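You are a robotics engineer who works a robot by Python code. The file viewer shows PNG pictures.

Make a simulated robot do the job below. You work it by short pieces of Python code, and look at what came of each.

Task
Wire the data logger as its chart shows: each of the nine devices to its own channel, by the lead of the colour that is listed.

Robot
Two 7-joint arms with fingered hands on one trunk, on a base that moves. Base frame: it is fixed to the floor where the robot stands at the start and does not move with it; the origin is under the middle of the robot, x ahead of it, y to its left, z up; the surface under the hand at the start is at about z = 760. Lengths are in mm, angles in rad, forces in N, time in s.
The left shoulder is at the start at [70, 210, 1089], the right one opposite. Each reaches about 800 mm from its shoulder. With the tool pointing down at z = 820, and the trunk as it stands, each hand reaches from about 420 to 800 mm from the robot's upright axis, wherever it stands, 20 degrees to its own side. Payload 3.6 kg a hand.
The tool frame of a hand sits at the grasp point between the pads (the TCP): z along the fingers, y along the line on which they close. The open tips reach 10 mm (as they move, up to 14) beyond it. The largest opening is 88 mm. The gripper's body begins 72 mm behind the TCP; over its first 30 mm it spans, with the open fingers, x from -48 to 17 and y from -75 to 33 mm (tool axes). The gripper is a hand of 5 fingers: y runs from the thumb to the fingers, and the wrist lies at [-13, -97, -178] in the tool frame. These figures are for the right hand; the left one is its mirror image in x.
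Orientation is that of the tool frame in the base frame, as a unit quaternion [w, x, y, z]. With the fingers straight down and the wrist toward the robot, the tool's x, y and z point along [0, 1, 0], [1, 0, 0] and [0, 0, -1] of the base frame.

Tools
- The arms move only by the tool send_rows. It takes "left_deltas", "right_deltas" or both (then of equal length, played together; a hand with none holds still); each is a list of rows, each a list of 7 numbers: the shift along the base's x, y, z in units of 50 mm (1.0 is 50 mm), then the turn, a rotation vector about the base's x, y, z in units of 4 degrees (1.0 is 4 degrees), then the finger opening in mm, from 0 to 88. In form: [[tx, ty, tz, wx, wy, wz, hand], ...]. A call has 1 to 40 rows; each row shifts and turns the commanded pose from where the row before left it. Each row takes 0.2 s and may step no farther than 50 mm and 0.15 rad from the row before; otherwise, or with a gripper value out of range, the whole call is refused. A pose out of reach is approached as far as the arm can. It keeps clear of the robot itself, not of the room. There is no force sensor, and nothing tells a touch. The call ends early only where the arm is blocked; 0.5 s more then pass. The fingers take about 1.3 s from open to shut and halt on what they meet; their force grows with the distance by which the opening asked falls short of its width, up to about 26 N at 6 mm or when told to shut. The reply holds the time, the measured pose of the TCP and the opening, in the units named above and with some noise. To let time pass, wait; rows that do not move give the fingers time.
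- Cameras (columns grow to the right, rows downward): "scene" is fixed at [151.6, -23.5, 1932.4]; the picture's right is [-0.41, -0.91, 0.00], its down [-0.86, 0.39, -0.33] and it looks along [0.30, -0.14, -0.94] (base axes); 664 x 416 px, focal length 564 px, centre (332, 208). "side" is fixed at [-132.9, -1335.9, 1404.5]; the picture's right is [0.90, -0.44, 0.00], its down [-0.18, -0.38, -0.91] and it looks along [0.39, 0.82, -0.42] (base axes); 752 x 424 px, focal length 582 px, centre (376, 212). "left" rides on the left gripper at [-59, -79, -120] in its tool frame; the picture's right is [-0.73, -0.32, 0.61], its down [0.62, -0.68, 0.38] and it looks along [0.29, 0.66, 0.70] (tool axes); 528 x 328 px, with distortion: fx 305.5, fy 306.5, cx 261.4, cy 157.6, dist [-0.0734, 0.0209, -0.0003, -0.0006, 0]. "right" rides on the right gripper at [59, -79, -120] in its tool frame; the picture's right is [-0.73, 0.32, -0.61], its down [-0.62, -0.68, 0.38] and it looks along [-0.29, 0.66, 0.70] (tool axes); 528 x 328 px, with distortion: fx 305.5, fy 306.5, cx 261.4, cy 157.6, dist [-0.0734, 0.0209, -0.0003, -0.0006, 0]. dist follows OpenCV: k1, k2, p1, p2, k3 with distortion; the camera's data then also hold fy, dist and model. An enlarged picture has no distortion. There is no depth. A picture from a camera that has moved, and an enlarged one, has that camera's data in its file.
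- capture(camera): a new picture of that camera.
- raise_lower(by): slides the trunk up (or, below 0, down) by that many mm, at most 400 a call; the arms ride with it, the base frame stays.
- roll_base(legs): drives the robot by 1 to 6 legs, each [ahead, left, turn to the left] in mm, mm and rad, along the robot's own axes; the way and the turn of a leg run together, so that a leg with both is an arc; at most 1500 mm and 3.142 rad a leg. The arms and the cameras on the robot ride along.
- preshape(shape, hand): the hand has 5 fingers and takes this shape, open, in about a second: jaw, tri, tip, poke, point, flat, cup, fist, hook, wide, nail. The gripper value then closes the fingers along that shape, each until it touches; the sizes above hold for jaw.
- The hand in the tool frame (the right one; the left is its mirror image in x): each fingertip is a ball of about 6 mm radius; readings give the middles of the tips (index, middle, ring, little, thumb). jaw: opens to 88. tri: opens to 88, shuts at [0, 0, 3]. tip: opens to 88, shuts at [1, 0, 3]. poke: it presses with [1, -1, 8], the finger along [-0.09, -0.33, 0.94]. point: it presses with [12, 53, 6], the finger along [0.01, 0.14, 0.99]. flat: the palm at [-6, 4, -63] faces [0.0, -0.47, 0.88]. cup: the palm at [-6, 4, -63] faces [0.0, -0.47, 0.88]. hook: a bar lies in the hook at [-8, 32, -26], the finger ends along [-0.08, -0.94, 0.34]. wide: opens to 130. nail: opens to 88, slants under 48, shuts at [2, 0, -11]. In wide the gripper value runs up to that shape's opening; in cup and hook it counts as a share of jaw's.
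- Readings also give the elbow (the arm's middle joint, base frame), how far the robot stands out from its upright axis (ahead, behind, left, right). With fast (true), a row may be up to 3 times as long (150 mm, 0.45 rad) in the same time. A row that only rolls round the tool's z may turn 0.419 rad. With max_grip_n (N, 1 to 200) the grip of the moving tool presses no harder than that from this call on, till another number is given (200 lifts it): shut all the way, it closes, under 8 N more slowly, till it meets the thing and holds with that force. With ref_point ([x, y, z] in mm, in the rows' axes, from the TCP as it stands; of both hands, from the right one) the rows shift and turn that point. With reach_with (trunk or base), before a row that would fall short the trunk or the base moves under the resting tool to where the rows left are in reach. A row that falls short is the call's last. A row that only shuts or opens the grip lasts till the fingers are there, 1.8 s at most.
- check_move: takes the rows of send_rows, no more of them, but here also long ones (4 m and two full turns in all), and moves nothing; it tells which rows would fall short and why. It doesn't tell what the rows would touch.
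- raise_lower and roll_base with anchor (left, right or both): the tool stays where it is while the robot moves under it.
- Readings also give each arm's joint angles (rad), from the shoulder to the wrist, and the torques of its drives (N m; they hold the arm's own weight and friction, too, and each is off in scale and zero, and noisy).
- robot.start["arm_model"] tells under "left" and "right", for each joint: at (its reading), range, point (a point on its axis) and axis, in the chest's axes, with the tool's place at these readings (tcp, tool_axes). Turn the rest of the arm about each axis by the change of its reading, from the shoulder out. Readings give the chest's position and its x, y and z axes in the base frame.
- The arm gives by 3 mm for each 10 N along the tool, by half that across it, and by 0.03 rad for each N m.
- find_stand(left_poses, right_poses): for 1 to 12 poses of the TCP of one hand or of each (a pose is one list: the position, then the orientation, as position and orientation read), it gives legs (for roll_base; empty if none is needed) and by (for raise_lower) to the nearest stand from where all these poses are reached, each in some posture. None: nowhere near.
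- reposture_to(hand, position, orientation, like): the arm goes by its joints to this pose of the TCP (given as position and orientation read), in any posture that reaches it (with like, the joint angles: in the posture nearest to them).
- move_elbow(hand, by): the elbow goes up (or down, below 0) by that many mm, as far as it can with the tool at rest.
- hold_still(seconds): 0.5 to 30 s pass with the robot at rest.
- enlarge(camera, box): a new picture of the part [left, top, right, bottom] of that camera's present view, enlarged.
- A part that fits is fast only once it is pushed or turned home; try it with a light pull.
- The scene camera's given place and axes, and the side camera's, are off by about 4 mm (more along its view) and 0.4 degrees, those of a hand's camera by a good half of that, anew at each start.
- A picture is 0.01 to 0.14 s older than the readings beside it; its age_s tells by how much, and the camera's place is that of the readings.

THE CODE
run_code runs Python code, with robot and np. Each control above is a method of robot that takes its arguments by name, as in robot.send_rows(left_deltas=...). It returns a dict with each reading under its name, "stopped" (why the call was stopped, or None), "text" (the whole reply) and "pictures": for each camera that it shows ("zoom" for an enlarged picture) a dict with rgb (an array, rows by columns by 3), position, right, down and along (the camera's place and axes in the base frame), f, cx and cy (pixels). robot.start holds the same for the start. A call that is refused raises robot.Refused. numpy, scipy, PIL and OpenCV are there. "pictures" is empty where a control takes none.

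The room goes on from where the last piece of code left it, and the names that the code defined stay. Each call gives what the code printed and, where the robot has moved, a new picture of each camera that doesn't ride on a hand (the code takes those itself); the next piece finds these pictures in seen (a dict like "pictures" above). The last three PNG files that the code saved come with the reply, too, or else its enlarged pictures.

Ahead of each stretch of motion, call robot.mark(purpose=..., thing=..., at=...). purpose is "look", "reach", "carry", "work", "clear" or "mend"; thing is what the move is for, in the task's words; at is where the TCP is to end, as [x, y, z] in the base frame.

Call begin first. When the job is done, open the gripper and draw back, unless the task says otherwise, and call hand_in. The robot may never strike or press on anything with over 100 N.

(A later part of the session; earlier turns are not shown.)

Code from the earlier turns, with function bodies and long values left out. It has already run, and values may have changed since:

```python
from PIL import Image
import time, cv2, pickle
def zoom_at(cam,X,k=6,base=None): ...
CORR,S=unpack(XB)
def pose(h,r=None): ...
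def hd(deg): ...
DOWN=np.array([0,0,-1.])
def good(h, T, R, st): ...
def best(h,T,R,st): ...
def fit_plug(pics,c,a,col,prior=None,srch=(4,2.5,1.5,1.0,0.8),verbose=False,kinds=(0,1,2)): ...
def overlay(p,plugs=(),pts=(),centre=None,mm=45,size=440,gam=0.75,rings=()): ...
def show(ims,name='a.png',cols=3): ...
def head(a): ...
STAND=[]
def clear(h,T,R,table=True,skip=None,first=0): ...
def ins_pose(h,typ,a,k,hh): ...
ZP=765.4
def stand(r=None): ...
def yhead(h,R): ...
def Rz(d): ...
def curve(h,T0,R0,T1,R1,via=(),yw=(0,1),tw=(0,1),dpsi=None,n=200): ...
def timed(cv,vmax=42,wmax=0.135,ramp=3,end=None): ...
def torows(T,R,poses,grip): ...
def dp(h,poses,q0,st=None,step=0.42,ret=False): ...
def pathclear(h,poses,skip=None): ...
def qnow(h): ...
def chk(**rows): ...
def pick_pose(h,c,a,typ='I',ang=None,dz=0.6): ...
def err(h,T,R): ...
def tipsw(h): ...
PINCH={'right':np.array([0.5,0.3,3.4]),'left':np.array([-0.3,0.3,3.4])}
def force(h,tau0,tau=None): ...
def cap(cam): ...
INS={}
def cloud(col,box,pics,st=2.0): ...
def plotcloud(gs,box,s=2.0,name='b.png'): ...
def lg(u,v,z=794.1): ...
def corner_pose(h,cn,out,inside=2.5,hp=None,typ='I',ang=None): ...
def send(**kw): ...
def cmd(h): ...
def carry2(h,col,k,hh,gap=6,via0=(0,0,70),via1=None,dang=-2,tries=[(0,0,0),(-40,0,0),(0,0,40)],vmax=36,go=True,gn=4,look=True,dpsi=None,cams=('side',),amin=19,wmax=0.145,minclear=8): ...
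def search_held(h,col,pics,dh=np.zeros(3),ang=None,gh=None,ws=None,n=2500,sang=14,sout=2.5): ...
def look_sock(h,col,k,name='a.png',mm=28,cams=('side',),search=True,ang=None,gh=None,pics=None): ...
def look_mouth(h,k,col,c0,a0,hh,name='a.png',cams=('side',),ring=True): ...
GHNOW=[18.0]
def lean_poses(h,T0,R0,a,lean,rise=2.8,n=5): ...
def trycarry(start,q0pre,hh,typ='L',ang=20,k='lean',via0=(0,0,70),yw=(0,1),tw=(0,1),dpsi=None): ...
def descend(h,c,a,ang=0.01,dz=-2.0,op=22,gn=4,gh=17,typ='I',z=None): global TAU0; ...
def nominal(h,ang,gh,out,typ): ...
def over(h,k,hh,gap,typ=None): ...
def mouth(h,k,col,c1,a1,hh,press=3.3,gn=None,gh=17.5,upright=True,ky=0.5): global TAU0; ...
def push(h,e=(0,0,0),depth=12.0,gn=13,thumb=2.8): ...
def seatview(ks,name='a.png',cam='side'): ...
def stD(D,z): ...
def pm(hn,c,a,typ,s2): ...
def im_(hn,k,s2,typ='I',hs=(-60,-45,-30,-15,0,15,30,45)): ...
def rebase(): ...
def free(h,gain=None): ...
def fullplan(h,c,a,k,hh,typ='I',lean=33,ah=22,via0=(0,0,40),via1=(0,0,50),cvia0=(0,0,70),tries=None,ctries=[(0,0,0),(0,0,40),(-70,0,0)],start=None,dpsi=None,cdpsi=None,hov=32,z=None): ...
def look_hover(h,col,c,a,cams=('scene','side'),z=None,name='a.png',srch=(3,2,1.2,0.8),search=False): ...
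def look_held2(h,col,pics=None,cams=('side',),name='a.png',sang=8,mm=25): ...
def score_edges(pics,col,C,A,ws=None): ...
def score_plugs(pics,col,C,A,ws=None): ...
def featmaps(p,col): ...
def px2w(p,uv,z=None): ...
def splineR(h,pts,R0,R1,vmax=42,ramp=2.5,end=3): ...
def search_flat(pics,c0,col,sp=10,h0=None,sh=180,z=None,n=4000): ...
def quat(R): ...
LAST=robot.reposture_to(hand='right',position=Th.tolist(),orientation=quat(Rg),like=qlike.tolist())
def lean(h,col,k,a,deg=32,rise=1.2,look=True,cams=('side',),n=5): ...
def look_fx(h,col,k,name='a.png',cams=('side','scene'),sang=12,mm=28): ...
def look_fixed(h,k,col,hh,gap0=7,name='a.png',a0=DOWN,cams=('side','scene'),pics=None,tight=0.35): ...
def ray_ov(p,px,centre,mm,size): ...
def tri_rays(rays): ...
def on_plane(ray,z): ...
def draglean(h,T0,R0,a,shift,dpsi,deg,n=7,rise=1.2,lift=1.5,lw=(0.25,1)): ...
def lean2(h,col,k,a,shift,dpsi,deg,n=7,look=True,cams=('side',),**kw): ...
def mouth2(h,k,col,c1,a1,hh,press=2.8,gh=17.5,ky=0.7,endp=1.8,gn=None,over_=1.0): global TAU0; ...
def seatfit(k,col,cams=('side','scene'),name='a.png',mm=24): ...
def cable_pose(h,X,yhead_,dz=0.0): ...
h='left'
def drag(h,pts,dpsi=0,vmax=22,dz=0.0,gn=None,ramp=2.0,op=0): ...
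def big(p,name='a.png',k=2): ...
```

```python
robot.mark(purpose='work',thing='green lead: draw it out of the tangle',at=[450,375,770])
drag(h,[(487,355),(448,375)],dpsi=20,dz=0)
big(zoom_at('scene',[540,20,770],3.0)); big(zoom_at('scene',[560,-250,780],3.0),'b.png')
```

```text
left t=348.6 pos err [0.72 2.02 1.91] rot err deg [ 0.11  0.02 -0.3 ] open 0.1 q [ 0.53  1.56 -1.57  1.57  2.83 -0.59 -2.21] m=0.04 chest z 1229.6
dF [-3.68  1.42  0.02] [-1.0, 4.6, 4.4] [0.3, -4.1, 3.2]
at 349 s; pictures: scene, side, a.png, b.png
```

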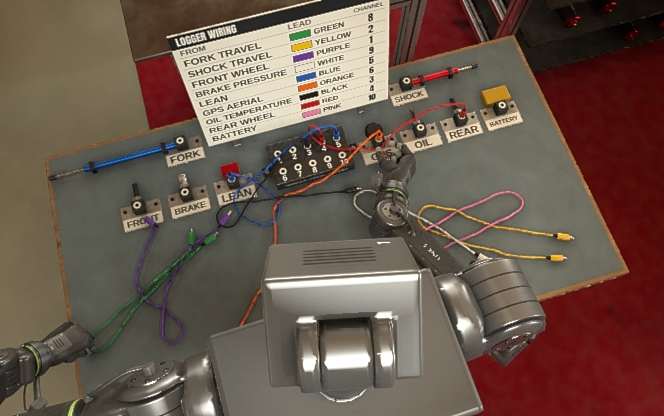

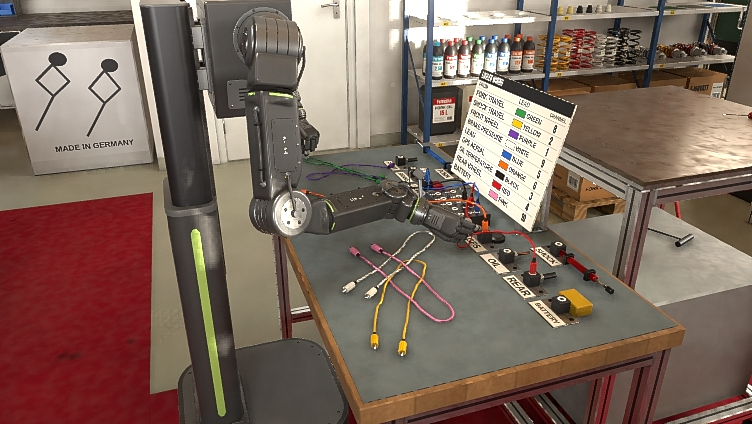

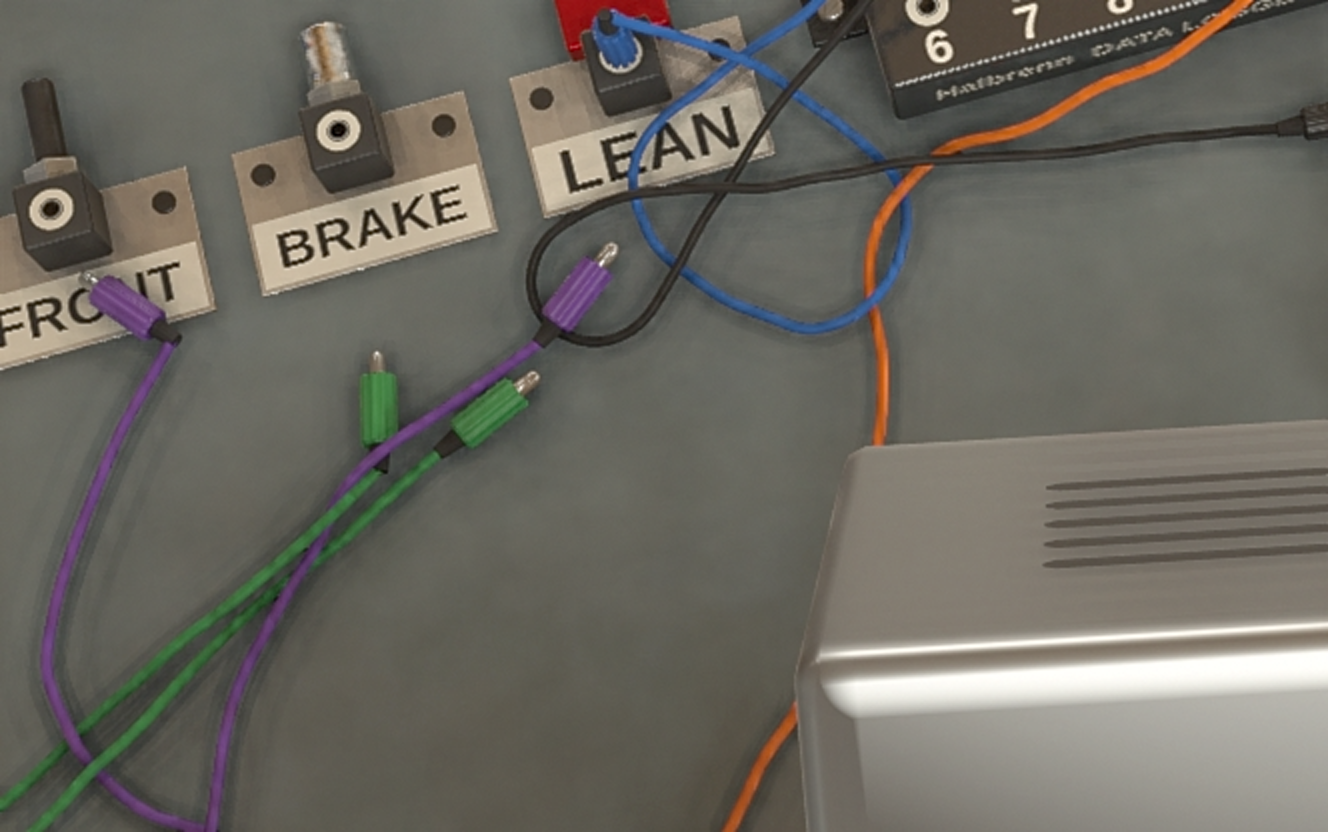

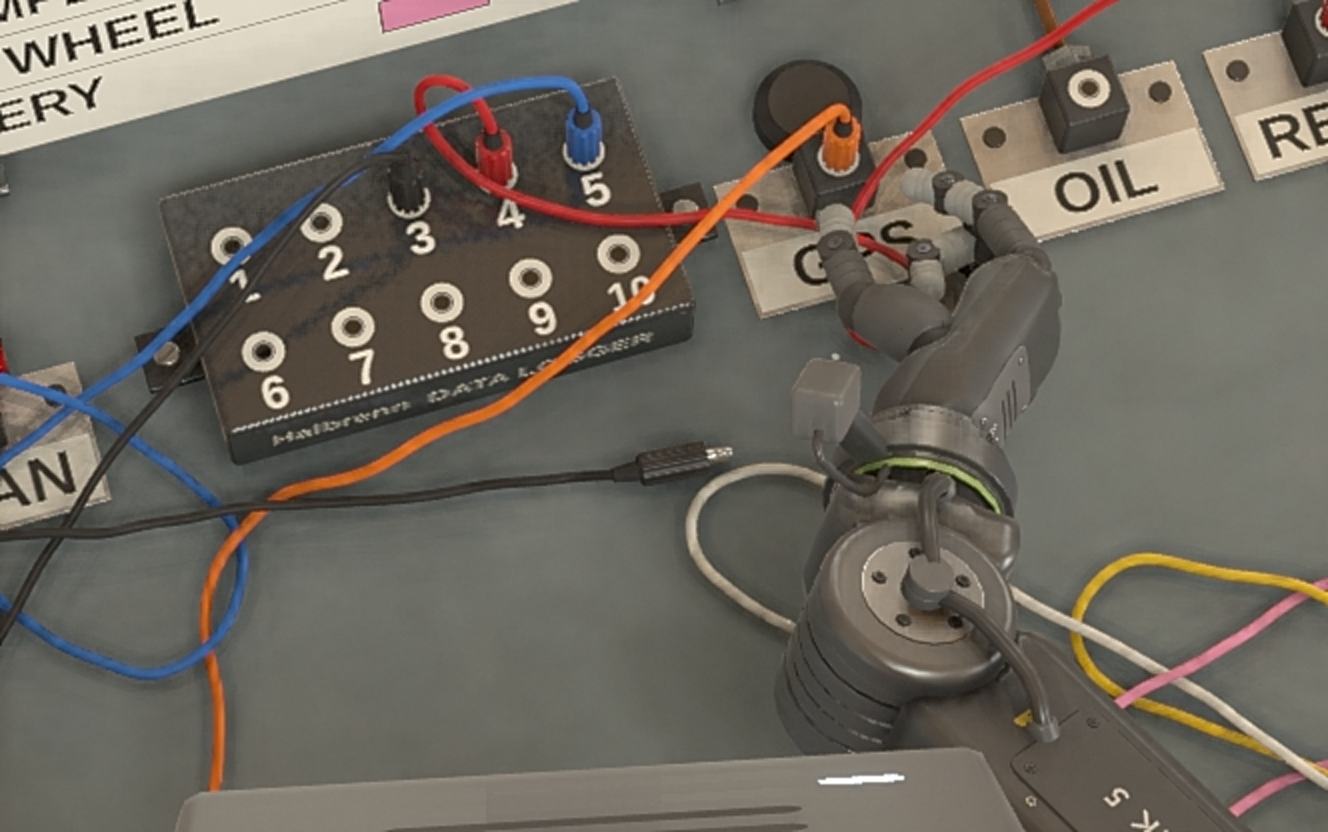

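```python
X=np.array([670,-140,820.]); pa=zoom_at('scene',X,5); pb=zoom_at('side',X,7)
pts=[S[k]+[0,0,z] for k in ('1','2') for z in (0,20,40,60)]
show([overlay(p,[],pts=pts,centre=X,mm=85,size=690,gam=0.65) for p in (pa,pb)])
g=cloud('blue',(600,720,-280,0,770,880),[[pa],[pb]],st=1.5); plotcloud([g],(580,740,-300,20),s=3)
for y0 in range(-270,-60,15):
    m=g[(g[:,1]>y0)&(g[:,1]<=y0+15)]
    if len(m): print(y0,'x',m[:,0].min(),m[:,0].max(),'z',m[:,2].min(),m[:,2].max())
st=stand(); S0=list(STAND)
for extra,k in ((['1'],'2'),([],'2'),(['2'],'1')):
    STAND[:]=S0+extra
    for hn in ('left','right'):
        print(extra,k,hn,[(hh,round(best(hn,*ins_pose(hn,'I',22,k,hh),st),2),clear(hn,*ins_pose(hn,'I',22,k,hh))[0]) for hh in (-45,-30,-20,-10,0,10,20,30)])
STAND[:]=S0
```

```text
-270 x 639.0 675.0 z 791.0 873.5
-255 x 628.5 685.5 z 827.0 872.0
-240 x 669.0 696.0 z 809.0 860.0
-225 x 675.0 712.5 z 770.0 855.5
-210 x 675.0 714.0 z 770.0 849.5
-195 x 675.0 679.5 z 837.5 843.5
-165 x 672.0 676.5 z 821.0 827.0
-150 x 648.0 676.5 z 813.5 879.5
-135 x 645.0 673.5 z 806.0 879.5
-120 x 661.5 672.0 z 797.0 807.5
-105 x 660.0 666.0 z 791.0 798.5
-90 x 601.5 661.5 z 770.0 849.5
-75 x 622.5 658.5 z 770.0 846.5
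['1'] 2 left [(-45, np.float64(0.75), -8.5), (-30, np.float64(0.79), -6.5), (-20, np.float64(0.78), -2.0), (-10, np.float64(0.74), 2.8), (0, np.float64(0.68), 1.6), (10, np.float64(0.6), -2.2), (20, np.float64(0.48), -6.0), (30, np.float64(0.35), -7.0)]
['1'] 2 right [(-45, np.float64(0.56), -7.0), (-30, np.float64(0.76), -3.9), (-20, np.float64(0.9), -0.7), (-10, np.float64(0.96), 3.4), (0, np.float64(1.01), 0.7), (10, np.float64(1.06), -4.1), (20, np.float64(1.01), -8.0), (30, np.float64(0.77), -8.5)]
[] 2 left [(-45, np.float64(0.75), 9.3), (-30, np.float64(0.79), 9.3), (-20, np.float64(0.78), 8.7), (-10, np.float64(0.74), 6.0), (0, np.float64(0.68), 1.6), (10, np.float64(0.6), -2.2), (20, np.float64(0.48), -6.0), (30, np.float64(0.35), -7.0)]
[] 2 right [(-45, np.float64(0.56), 9.5), (-30, np.float64(0.76), 9.5), (-20, np.float64(0.9), 7.2), (-10, np.float64(0.96), 4.2), (0, np.float64(1.01), 0.7), (10, np.float64(1.06), -4.1), (20, np.float64(1.01), -8.0), (30, np.float64(0.77), -8.5)]
['2'] 1 left [(-45, np.float64(0.83), 7.5), (-30, np.float64(0.87), 9.3), (-20, np.float64(0.87), 8.7), (-10, np.float64(0.83), 6.0), (0, np.float64(0.78), 1.6), (10, np.float64(0.68), -2.2), (20, np.float64(0.56), -6.0), (30, np.float64(0.43), -7.0)]
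['2'] 1 right [(-45, np.float64(0.5), 9.5), (-30, np.float64(0.7), 9.5), (-20, np.float64(0.83), 7.2), (-10, np.float64(0.93), 4.2), (0, np.float64(0.97), 0.7), (10, np.float64(0.99), -4.1), (20, np.float64(0.98), -8.0), (30, np.float64(0.83), -8.5)]
at 349 s; pictures: a.png, b.png
```

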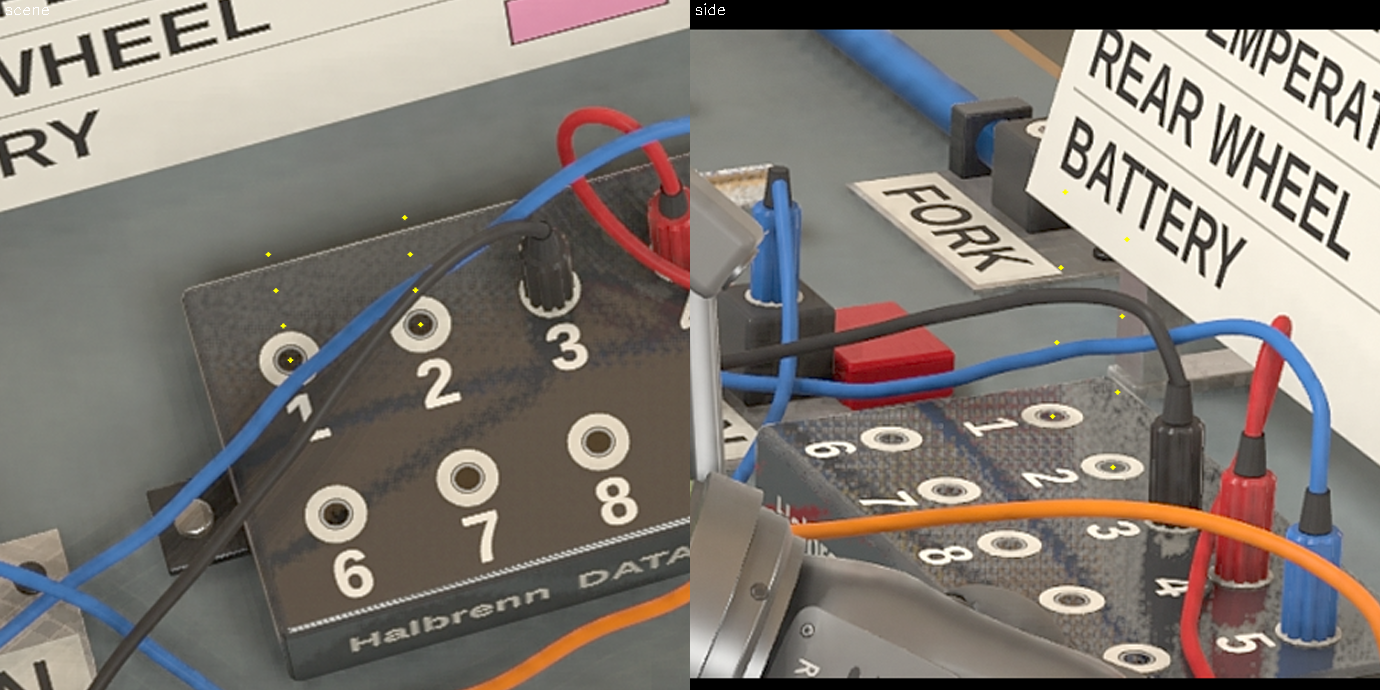

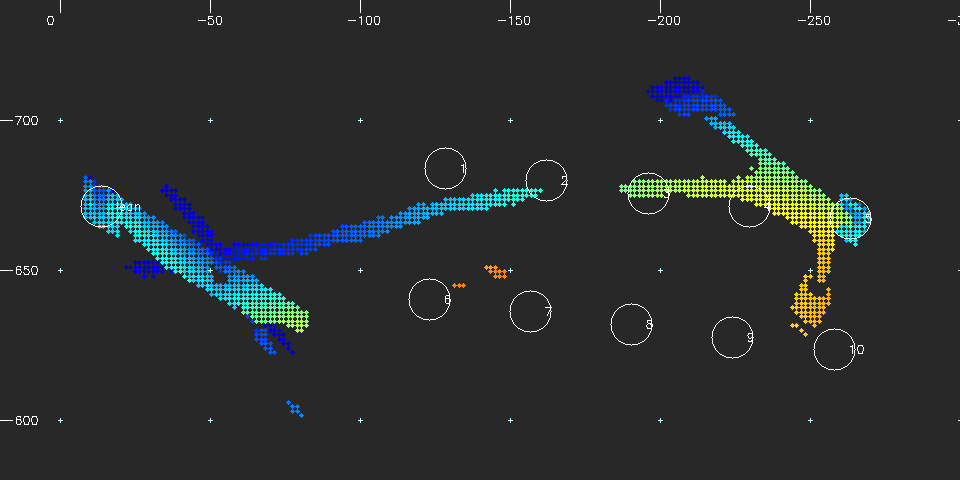

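```python
h='left'; print([(yh,round(best(h,*cable_pose(h,np.array([350,372.]),yh),stand()),2)) for yh in (-110,-90,-70,-50,-30)])
T0,R0=cmd(h); print(head(R0[:,1]))
for dps in (-15,0,15):
    ps=[(T0+np.array([-100,-2,0])*s,Rz(dps*s)@R0) for s in np.linspace(0.15,1,7)]; print(dps,dp(h,ps,qnow(h)),chk(left_deltas=torows(T0,R0,ps,0)))
```

```text
[(-110, np.float64(0.64)), (-90, np.float64(0.79)), (-70, np.float64(0.76)), (-50, np.float64(0.68)), (-30, np.float64(0.59))]
-70.00094167187255
-15 (-1, 0) every row is in reach
0 (-1, 0) every row is in reach
15 (-1, 0) every row is in reach
at 349 s; pictures: scene, side
```

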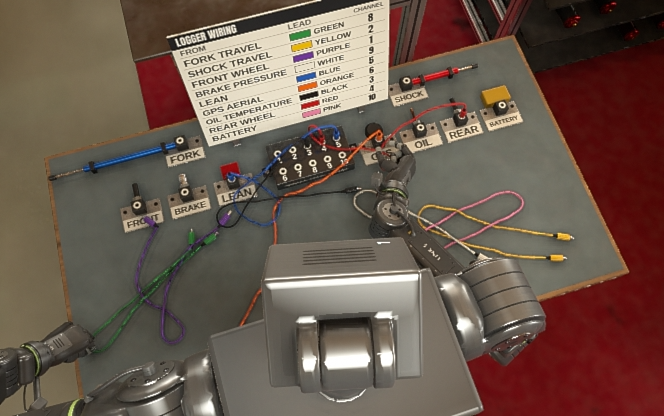

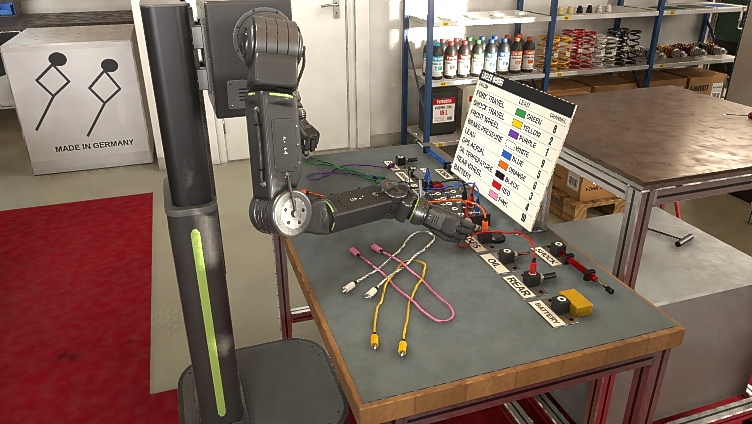

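```python
robot.mark(purpose='work',thing='green lead: draw it out of the tangle',at=[350,373,770])
drag(h,[(350,373)],dpsi=-12,dz=0,vmax=20)
big(zoom_at('scene',[520,100,770],3.0))
```

```text
left t=350.5 pos err [3.14 2.76 1.51] rot err deg [ 0.24 -0.21 -0.09] open 0.1 q [ 0.68  1.67 -1.92  1.71  2.88 -0.59 -2.56] m=-0.02 chest z 1229.6
dF [-2.54 -1.68 -5.01] [-1.0, 4.6, 4.4] [0.3, -4.1, 3.2]
at 351 s; pictures: scene, side, a.png
```

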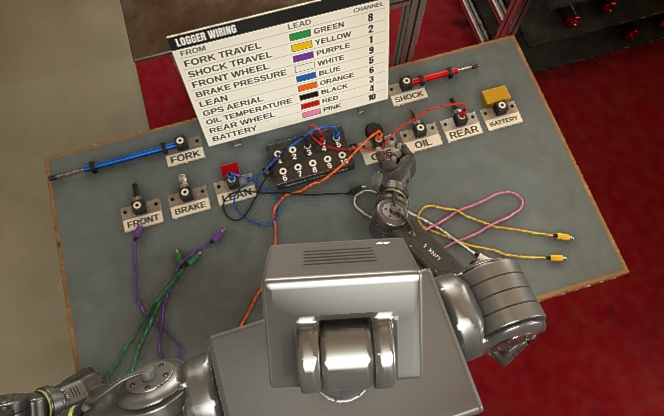

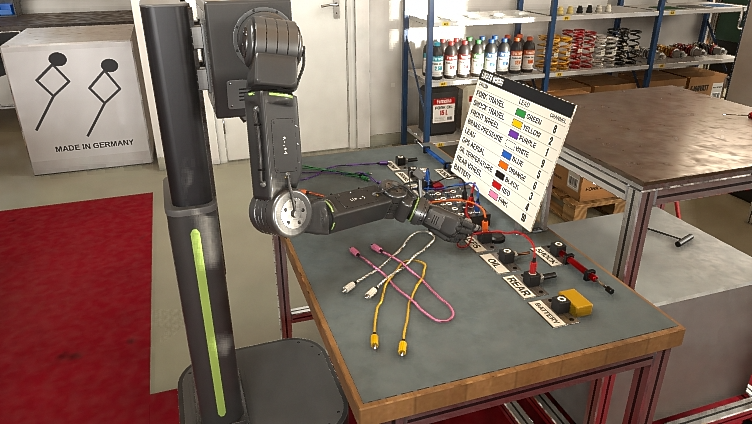

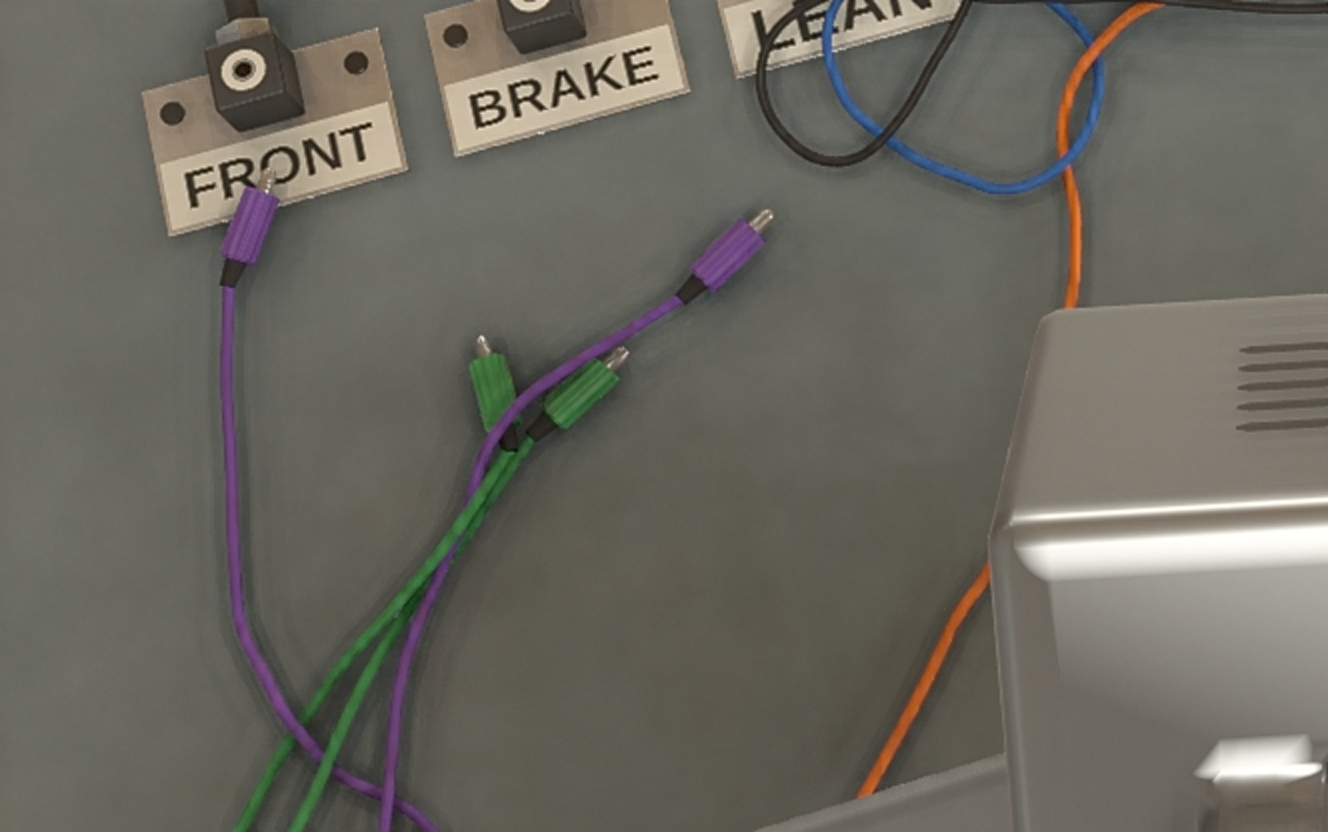

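```python
def measure(col,c0,h0,cams=('scene','side'),sh=25,z=None,sp=5,flat=True):
    pics=[zoom_at(cm,np.r_[c0[:2],ZP],8 if cm=='side' else 6) for cm in cams]
    c,a=search_flat(pics,np.array(c0),col,sp=sp,h0=h0,sh=sh,z=z)
    if not flat:
        c,a,info=fit_plug(pics,c,a,col,prior=lambda c2,a2:[(c2[2]-(z or ZP))/2,a2[2]/0.15],srch=(2,1.5,1.2,0.8)); print('free fit',c,head(a),np.degrees(np.arcsin(a[2])),info)
    return c,a,[overlay(p,[(c,a)],mm=35,size=400) for p in pics]
pz=zoom_at('scene',[520,100,770],3.0)
g0=[px2w(pz,(u/2,v/2)) for u,v in ((250,225),(728,255),(494,390),(582,393))]; print(np.round(g0))
cpf,apf,i1=measure('purple',g0[0],-45,flat=False,z=ZP+1); cpn,apn,i2=measure('purple',g0[1],-70,cams=('scene',))
show(i1+i2)
st=stand()
for typ in 'IL': print(typ,pm('left',cpf,apf,typ,st),im_('left','front',st,typ))
for typ in 'IL': print(typ,[(hh,round(best('left',*ins_pose('left',typ,22,'front',hh),st),2),clear('left',*ins_pose('left',typ,22,'front',hh))[0]) for hh in (-45,-30,-15,0,15,30,45,60)])
```

```text
[[649. 214. 766.]
 [569.  61. 766.]
 [555. 154. 766.]
 [542. 126. 766.]]
purple [648.61 214.36 767.2 ] -39.9 [48, 34]
free fit [648.58 214.32 767.31] -40.352698565628785 5.709510443781462 [51, 38]
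purple [568.96  60.85 766.49] -66.6 [61]
I 0.23605540267343406 (np.float64(1.0096972616939726), 0)
L 0.15648357733632645 (np.float64(1.0753517765982408), -60)
I [(-45, np.float64(0.05), 9.3), (-30, np.float64(0.47), 9.3), (-15, np.float64(0.83), 9.3), (0, np.float64(1.02), 9.3), (15, np.float64(0.9), 9.3), (30, np.float64(0.84), 9.3), (45, np.float64(0.79), 9.3), (60, np.float64(0.59), 9.3)]
L [(-45, np.float64(0.84), 9.4), (-30, np.float64(0.64), 9.4), (-15, np.float64(0.64), 9.4), (0, np.float64(0.45), 9.4), (15, np.float64(0.27), 9.4), (30, np.float64(0.12), 9.4), (45, -1, -12.8), (60, -1, -16.8)]
at 351 s; pictures: a.png
```

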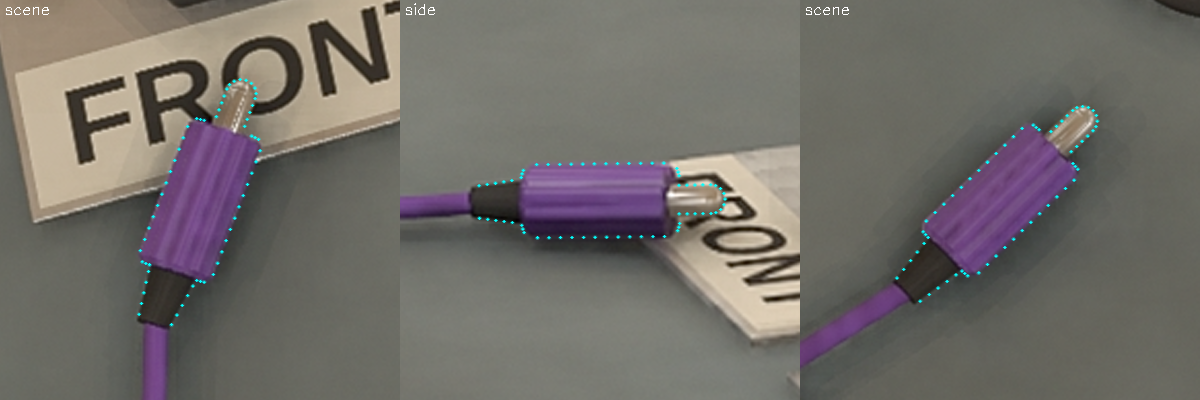

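```python
h='left'; T0,R0=cmd(h); Tg,Rg=pick_pose(h,np.r_[cpf[:2],766.8],hd(-40.3),'I',0.01); Th=Tg+[0,0,32]
print(yhead(h,R0),yhead(h,Rg),qnow(h).round(2))
for yw in ((0.1,1),(0.25,1),(0.0,0.8)):
    ps=[(T0+[0,0,1.5],R0)]+timed(curve(h,T0+[0,0,1.5],R0,Th,Rg,via=[T0+[0,0,110],Th+[-30,10,60]],yw=yw),vmax=40,wmax=0.145,ramp=2.5)
    rows=torows(T0,R0,ps,22); print(yw,len(rows),chk(left_deltas=rows)[:300],pathclear(h,ps[3:]))
lp=lean_poses(h,Tg,Rg,hd(-40.3),31,rise=1,n=5)
Q,m,el=good(h,*lp[-1],stand()); print(Q[m.argmax()].round(2),m.max()); Q,m,el=good(h,Tg,Rg,stand()); print(Q[m.argmax()].round(2),m.max())
```

```text
-82.0009416719351 49.699999999999996 [ 0.68  1.67 -1.92  1.71  2.88 -0.59 -2.56]
(0.1, 1) 21 every row is in reach (31.0, 'dev', 0, 17)
(0.25, 1) 22 every row is in reach (31.0, 'dev', 0, 18)
(0.0, 0.8) 21 left hand would fall short: row 15, 16, 17, 18, 19, 20 (row 15: joint 2, 5 at its end (1 is at the shoulder); short by 19.0 mm and 0.157 rad; another posture of the arm reaches the last pose; with reach_with the robot looks for a place from which the rows are in reach) (31.0, 'dev', 0, 17)
[-0.17  0.17  0.11  1.8  -0.11 -0.88  1.2 ] 0.5359652873532119
[ 1.42  0.73 -2.33  1.67 -2.45  1.17 -0.69] 0.23663767633779154
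at 351 s; pictures: scene, side
```

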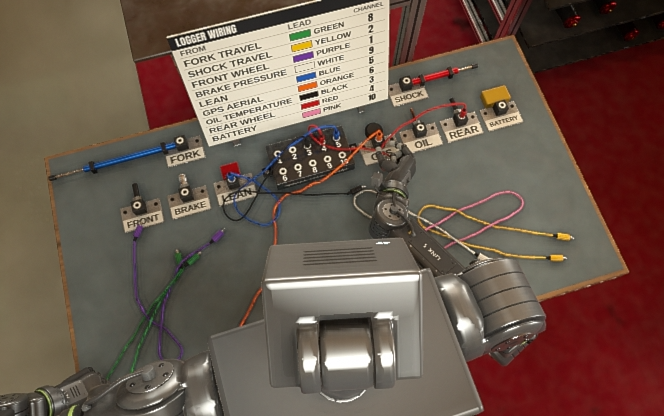

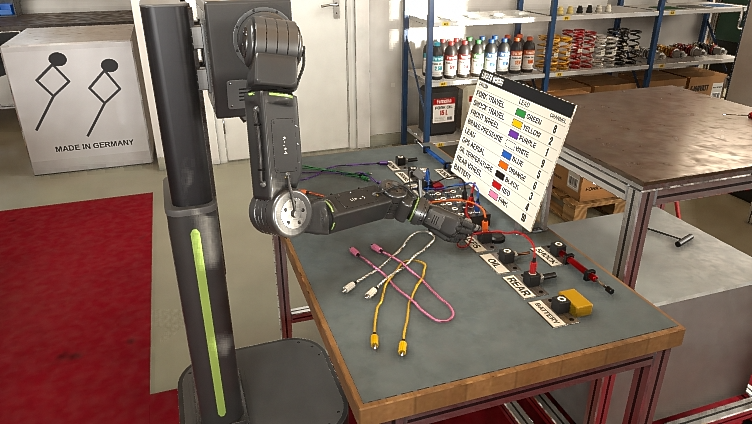

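```python
a_=hd(-40.3); res=[]
Tv,Rv=ins_pose(h,'I',22,'front',35); Tv=Tv+[0,0,16]
p2=timed(curve(h,*lp[-1],Tv,Rv,via=[lp[-1][0]+[-10,0,70],Tv-hd(35)*20+[0,0,45]]),vmax=40,wmax=0.145,ramp=2.5)
for via in ([T0+[10,0,90],Th+[-30,10,60]],[T0+[60,-30,80],Th+[-30,-30,60]],[T0+[100,-100,80],Th+[-30,-60,60]],[T0+[60,-30,140],Th+[0,0,100]]):
  for yw in ((0.2,1),(0.35,1),(0.5,1)):
    ps=[(T0+[0,0,1.5],R0)]+timed(curve(h,T0+[0,0,1.5],R0,Th,Rg,via=via,yw=yw),vmax=40,wmax=0.145,ramp=2.5)
    al=ps+[(Tg+[0,0,15],Rg),(Tg,Rg)]+lp
    r=(-1,0)
    for i0 in (3,4,5):
        r=dp(h,al[i0:],np.array([0.55,1.56,-1.6,1.6,2.6,-0.6,-2.1]),step=0.5,ret=True)
        if r[0]!=-1: break
    full=ps[1::2]+[ps[-1],(Tg,Rg),lp[2],lp[-1]]+p2[1::2]+[p2[-1],(Tv-[0,0,16],Rv)]
    print((via[0]-T0).round(0),yw,len(ps),r[0] if r[0]!=-1 else r,(r[1][-6,:7].round(2),r[1][-1,:7].round(2)) if r[0]!=-1 else '',chk(left_deltas=torows(T0,R0,full[:40],22))[:120])
```

```text
[10.  0. 90.] (0.2, 1) 21 (-1, 4)  every row is in reach
[10.  0. 90.] (0.35, 1) 23 (-1, 10)  every row is in reach
[10.  0. 90.] (0.5, 1) 24 (0.19, 10.35) (array([ 1.42,  0.73, -2.33,  1.67,  0.69, -1.17,  2.46]), array([ 0.87,  1.06, -1.77,  1.8 , -0.06, -1.02,  2.77])) every row is in reach
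[ 60. -30.  80.] (0.2, 1) 22 (-1, 3)  every row is in reach
[ 60. -30.  80.] (0.35, 1) 23 (0.18, 8.29) (array([ 1.42,  0.73, -2.33,  1.67,  0.69, -1.17,  2.46]), array([ 0.87,  1.06, -1.77,  1.8 , -0.06, -1.02,  2.77])) every row is in reach
[ 60. -30.  80.] (0.5, 1) 25 (0.19, 7.43) (array([ 1.42,  0.73, -2.33,  1.67,  0.69, -1.17,  2.46]), array([ 0.87,  1.06, -1.77,  1.8 , -0.06, -1.02,  2.77])) every row is in reach
[ 100. -100.   80.] (0.2, 1) 23 (-1, 2)  every row is in reach
[ 100. -100.   80.] (0.35, 1) 24 (0.17, 8.26) (array([ 1.42,  0.73, -2.33,  1.67,  0.69, -1.17,  2.46]), array([ 0.87,  1.06, -1.77,  1.8 , -0.06, -1.02,  2.77])) every row is in reach
[ 100. -100.   80.] (0.5, 1) 25 (0.19, 7.07) (array([ 1.42,  0.73, -2.33,  1.67,  0.69, -1.17,  2.46]), array([ 0.87,  1.06, -1.77,  1.8 , -0.06, -1.02,  2.77])) every row is in reach
[ 60. -30. 140.] (0.2, 1) 22 (-1, 9)  every row is in reach
[ 60. -30. 140.] (0.35, 1) 24 (0.19, 7.7) (array([ 1.42,  0.73, -2.33,  1.67,  0.69, -1.17,  2.46]), array([ 0.87,  1.06, -1.77,  1.8 , -0.06, -1.02,  2.77])) every row is in reach
[ 60. -30. 140.] (0.5, 1) 25 (0.19, 7.5) (array([ 1.42,  0.73, -2.33,  1.67,  0.69, -1.17,  2.46]), array([ 0.87,  1.06, -1.77,  1.8 , -0.06, -1.02,  2.77])) every row is in reach
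at 351 s; pictures: scene, side
```

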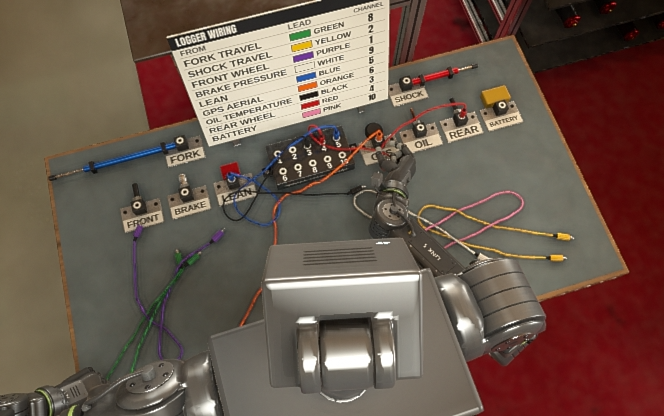

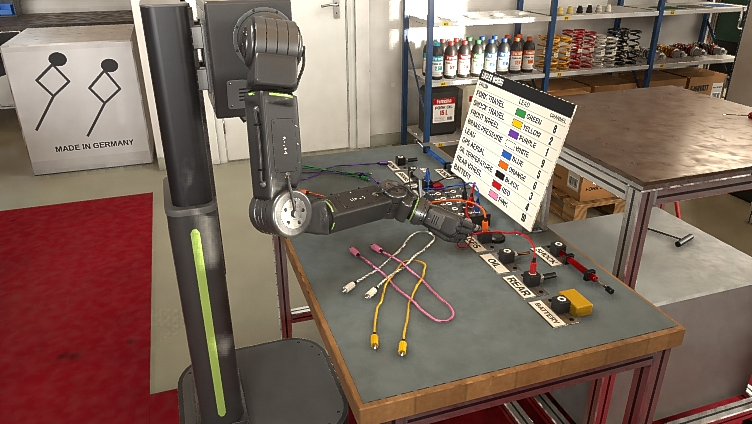

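```python
ps=[(T0+[0,0,1.5],R0)]+timed(curve(h,T0+[0,0,1.5],R0,Th,Rg,via=[T0+[50,-25,90],Th+[-30,-30,60]],yw=(0.42,1)),vmax=42,wmax=0.145,ramp=2.5)
rows=torows(T0,R0,ps,20); s=chk(left_deltas=rows); print(s,len(rows))
if s.endswith('every row is in reach'):
    robot.mark(purpose='reach',thing='purple plug (for FRONT WHEEL)',at=Tg.round(0).tolist()); send(left_deltas=rows,max_grip_n=9); err(h,Th,Rg); free(h)
    ch,ah,cw,aw=look_hover(h,'purple',cpf,apf,z=767.3,cams=('side','scene'))
```

```text
every row is in reach 24
left t=356.5 pos err [ 0.53 -1.23 -0.4 ] rot err deg [-0.1   0.05 -0.05] open 20.7 q [ 1.12  0.92 -1.79  1.77  0.55 -1.4   2.18] m=0.02 chest z 1227.7
reading - commanded [ 0.53 -1.23 -0.4 ] [-0.1   0.05 -0.05]
hand [646.25 214.58 767.3 ] -39.3 [28] moved [-2.33  0.26 -0.01]
fixed [647.29 214.74 767.34] -25.9 [40, 0]
at 356 s; pictures: scene, side, a.png
```

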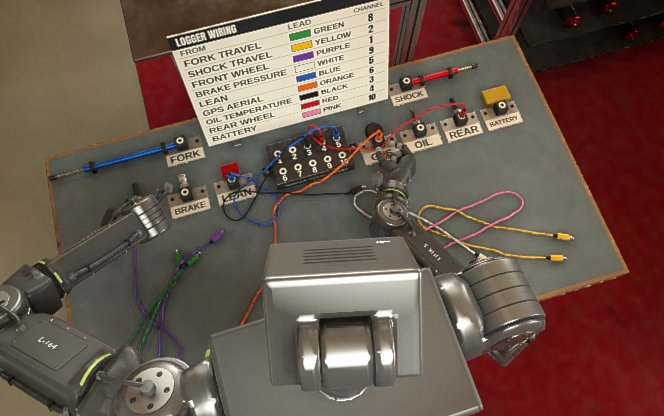

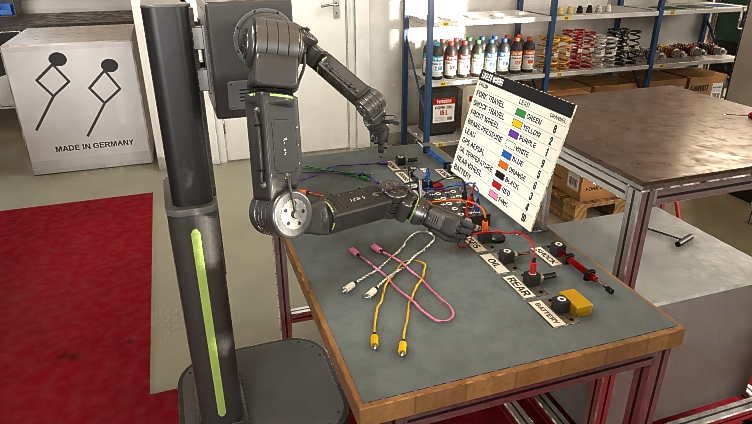

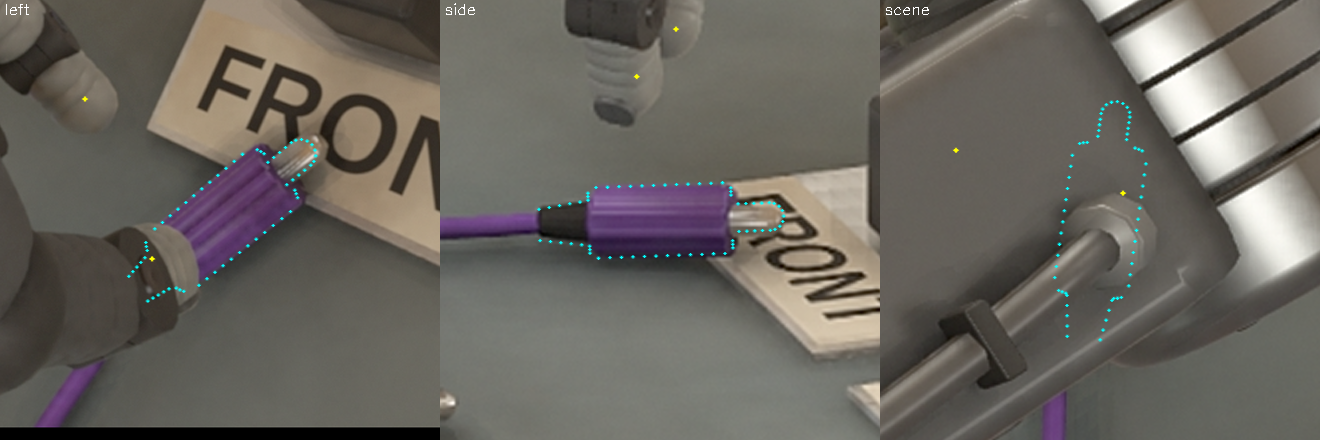

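```python
c=np.array([647.2,214.0,ZP]); a=hd(-40)
descend(h,c,a,op=19,gh=18,typ='I',dz=-1.7)
f=np.array(LAST[h+'_fingertips']); print('sep',np.linalg.norm(f[0]-f[4]))
r=lean(h,'purple','front',a,31)
if abs(r[2])<2.2:
    r=carry2(h,'purple','front',35,gap=7,via0=(-15,0,70),dang=0,amin=21,gn=4,cams=('side',))
```

```text
left t=359.2 pos err [1.15 1.92 2.61] rot err deg [ 0.07 -0.14 -0.13] open 3.3 q [ 1.11  0.86 -1.88  1.68  0.53 -1.32  2.24] m=0.09 chest z 1228.4
F [ -2.81  -0.66 -10.12] [-0.7, 9.7, 5.0] [0.2, -10.3, 3.1]
sep 20.110196418732464
left t=360.9 pos err [0.66 0.42 1.05] rot err deg [ 0.24  0.07 -0.1 ] open 2.1 q [ 0.92  1.06 -1.84  1.8  -0.07 -1.03  2.81] m=0.19 chest z 1226.3
F [-6.23  0.6   1.2 ] [-1.5, 7.2, 3.4] [0.4, -8.8, 2.6]
in hand: outward 1.4, pinch above front 18.3, angle 24.0, tips apart 16.1, reading error [ 0.01  0.01 -0.02]
[23.7 -1.9 18.4  0.2 -0.3] [26] pitch 6.8
left rows 21 dp (0.39, 2.45) clear (28.8, 'table', 7, 0) (0, 0, 0) (0, 0.85)
every row is in reach end clear (11.8, 'dev', 0)
left t=365.5 pos err [-1.25  1.64  0.22] rot err deg [ 0.22 -0.   -0.09] open 3.9 q [ 1.16  0.9  -2.17  1.77 -0.6  -1.11  1.  ] m=0.31 chest z 1225.9
reading - commanded [-1.25  1.64  0.22] [ 0.22 -0.   -0.09]
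[-1.9, 6.3, 4.0] [-0.5, -8.8, 2.4]
in hand: outward 1.2, pinch above front 17.2, angle 10.5, tips apart 15.2, reading error [-0.33 -0.25  0.84]
search [ 8.6 -5.7 18.1  1.4  0. ] ring (array([ 0.86, -0.14]), 0.94) [27, 18] tip - socket [-8.58  0.12  9.06] tilt 14.5 [-0.24 -0.05 -0.97] skew -5.9
at 365 s; pictures: scene, side, a.png
```

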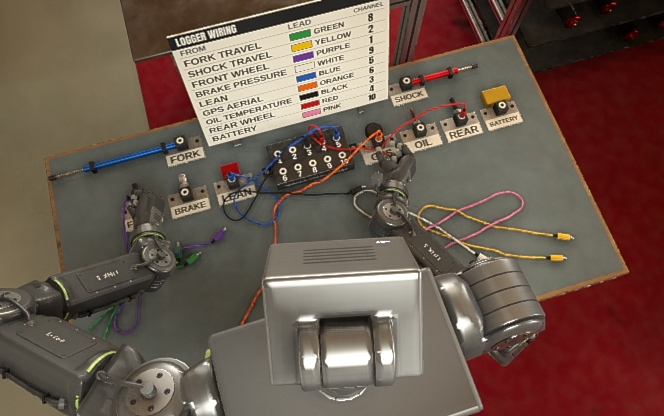

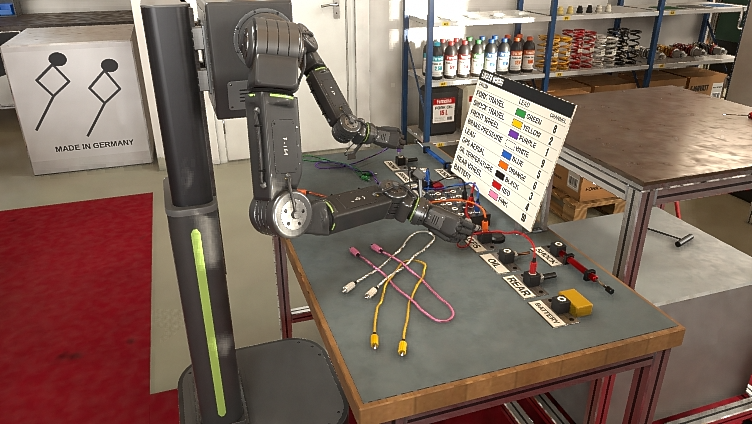

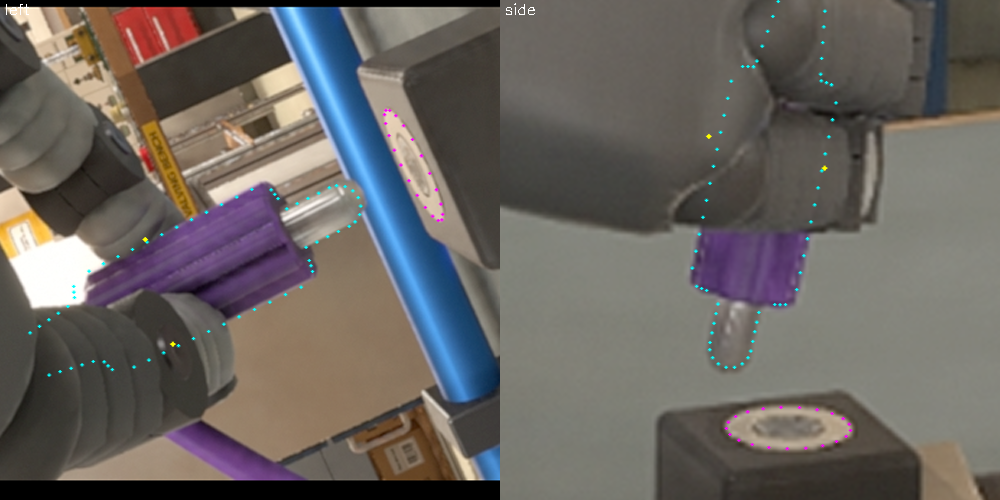

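```python
c1,a1=r; mouth2(h,'front','purple',c1,a1,35,press=3.2,gh=17.5)
GHNOW[0]=17.5; c2,a2=look_mouth(h,'front','purple',S['front']+[0,0,13+6],DOWN,35,ring=False)
```

```text
moved [  2.41  -2.14 -13.21] F [-2.74  1.26 -3.2 ] [-1.9, 6.3, 4.0] [1.3, -8.7, 2.0]
 [29, 16] gap 7.6 tip off (d,left) -0.5 -0.8 lean (d,left) deg [ 6.1 -8.3]
in hand: outward 1.5, pinch above front 15.8, angle 17.7, tips apart 15.5, reading error [-0.21 -0.02 -0.  ]
at 367 s; pictures: scene, side, a.png
```

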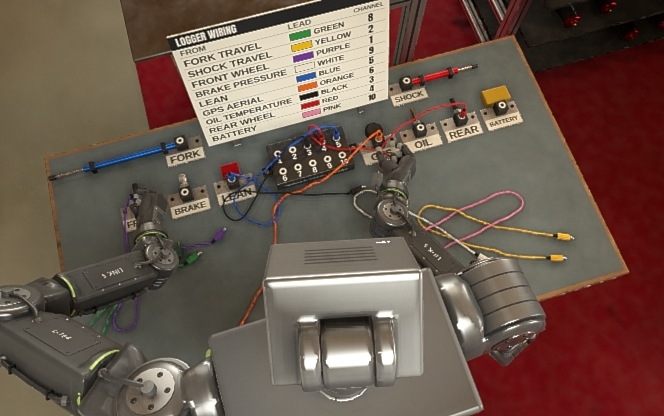

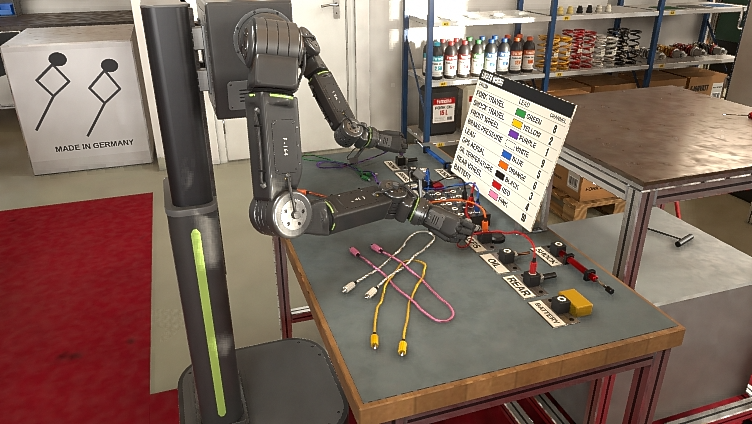

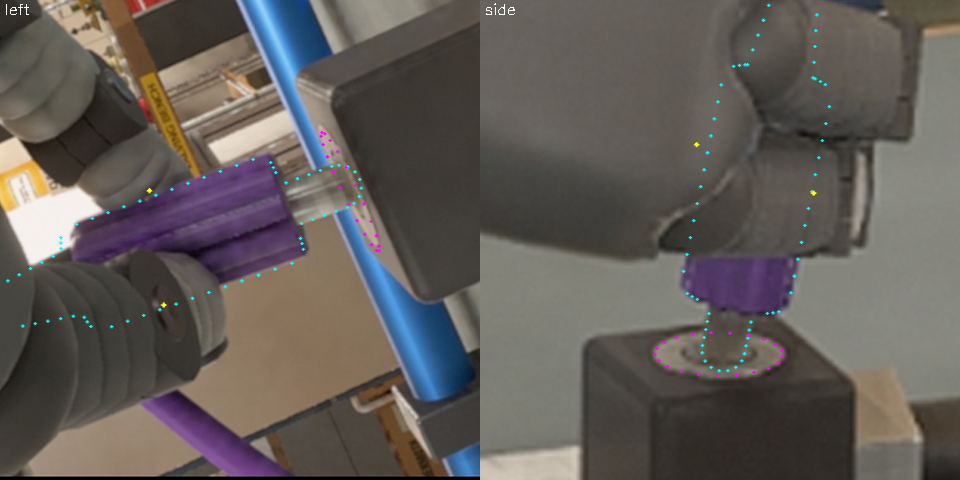

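```python
d=hd(35); y=np.cross([0,0,1],d); T0,R0=pose(h); e=-d*2.0+y*2.6
send(left_deltas=torows(T0,R0,[(T0+e*0.7+[0,0,-0.3],R0),(T0+e+[0,0,-1.2],R0)],0))
c2,a2=look_mouth(h,'front','purple',S['front']+[0,0,13+6],DOWN,35,ring=False,name='b.png')
ln=np.degrees([-a2@d,-a2@y])
if INS['gap']<7.3 and np.abs(ln).max()<6:
    push(h,-d*(0.3+ln[0]*0.25)-y*ln[1]*0.25,12.5,gn=13,thumb=2.2)
    X=S['front']+[0,0,14]; pp=[zoom_at('side',X,8),zoom_at(h,X,3)]
    show([overlay(p,[(S['front']+[0,0,13],DOWN)],pts=tipsw(h),centre=X,mm=28,rings=[S['front']],size=460,gam=0.6) for p in pp])
```

```text
[27, 17] gap 7.4 tip off (d,left) -0.3 -0.4 lean (d,left) deg [-0.3 -3.6]
in hand: outward 1.2, pinch above front 15.5, angle 24.2, tips apart 15.9, reading error [-1.02 -0.1  -0.02]
at 368 s; pictures: scene, side, b.png
```

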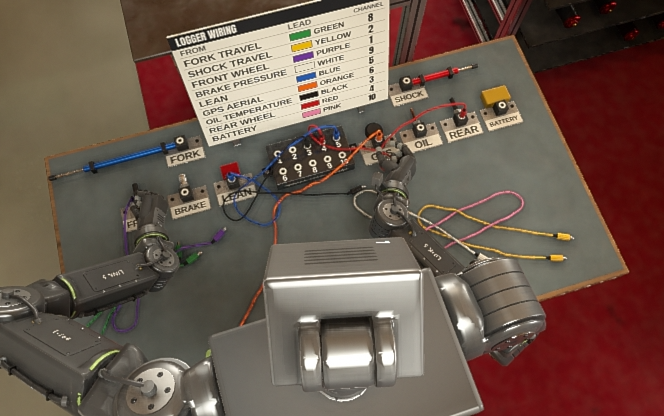

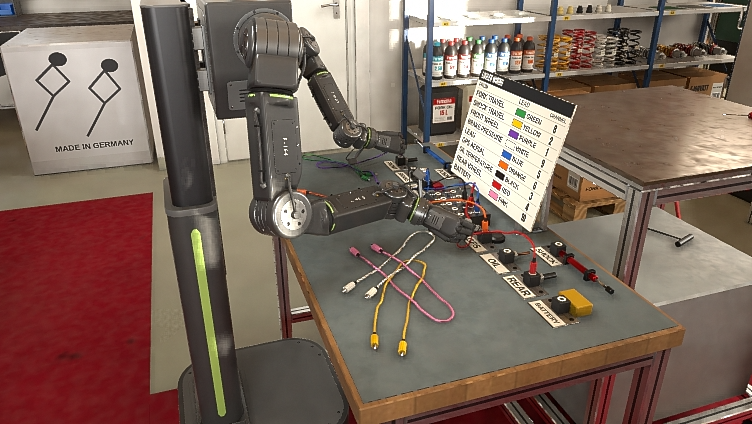

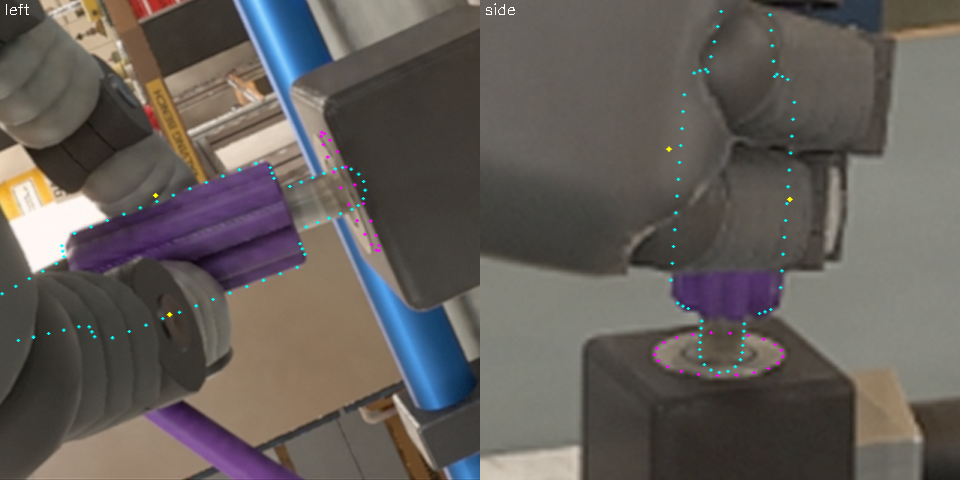

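```python
def seatpics(h,k,name='a.png',cams=('side',)):
    X=S[k]+[0,0,14]; pp=[zoom_at(cm,X,8 if cm=='side' else 6) for cm in cams]+[zoom_at(h,X,3)]
    show([overlay(p,[(S[k]+[0,0,13],DOWN)],pts=tipsw(h),centre=X,mm=28,rings=[S[k]],size=460,gam=0.6) for p in pp],name)
push(h,-d*0.3+y*0.7,12.5,gn=13,thumb=2.2); seatpics(h,'front')
```

```text
F [ -6.72   7.68 -15.82] [-0.3, 7.7, 3.9] [7.6, -4.8, 1.0] reading - commanded [ 2.18 -3.13  7.57]
at 369 s; pictures: scene, side, a.png
```

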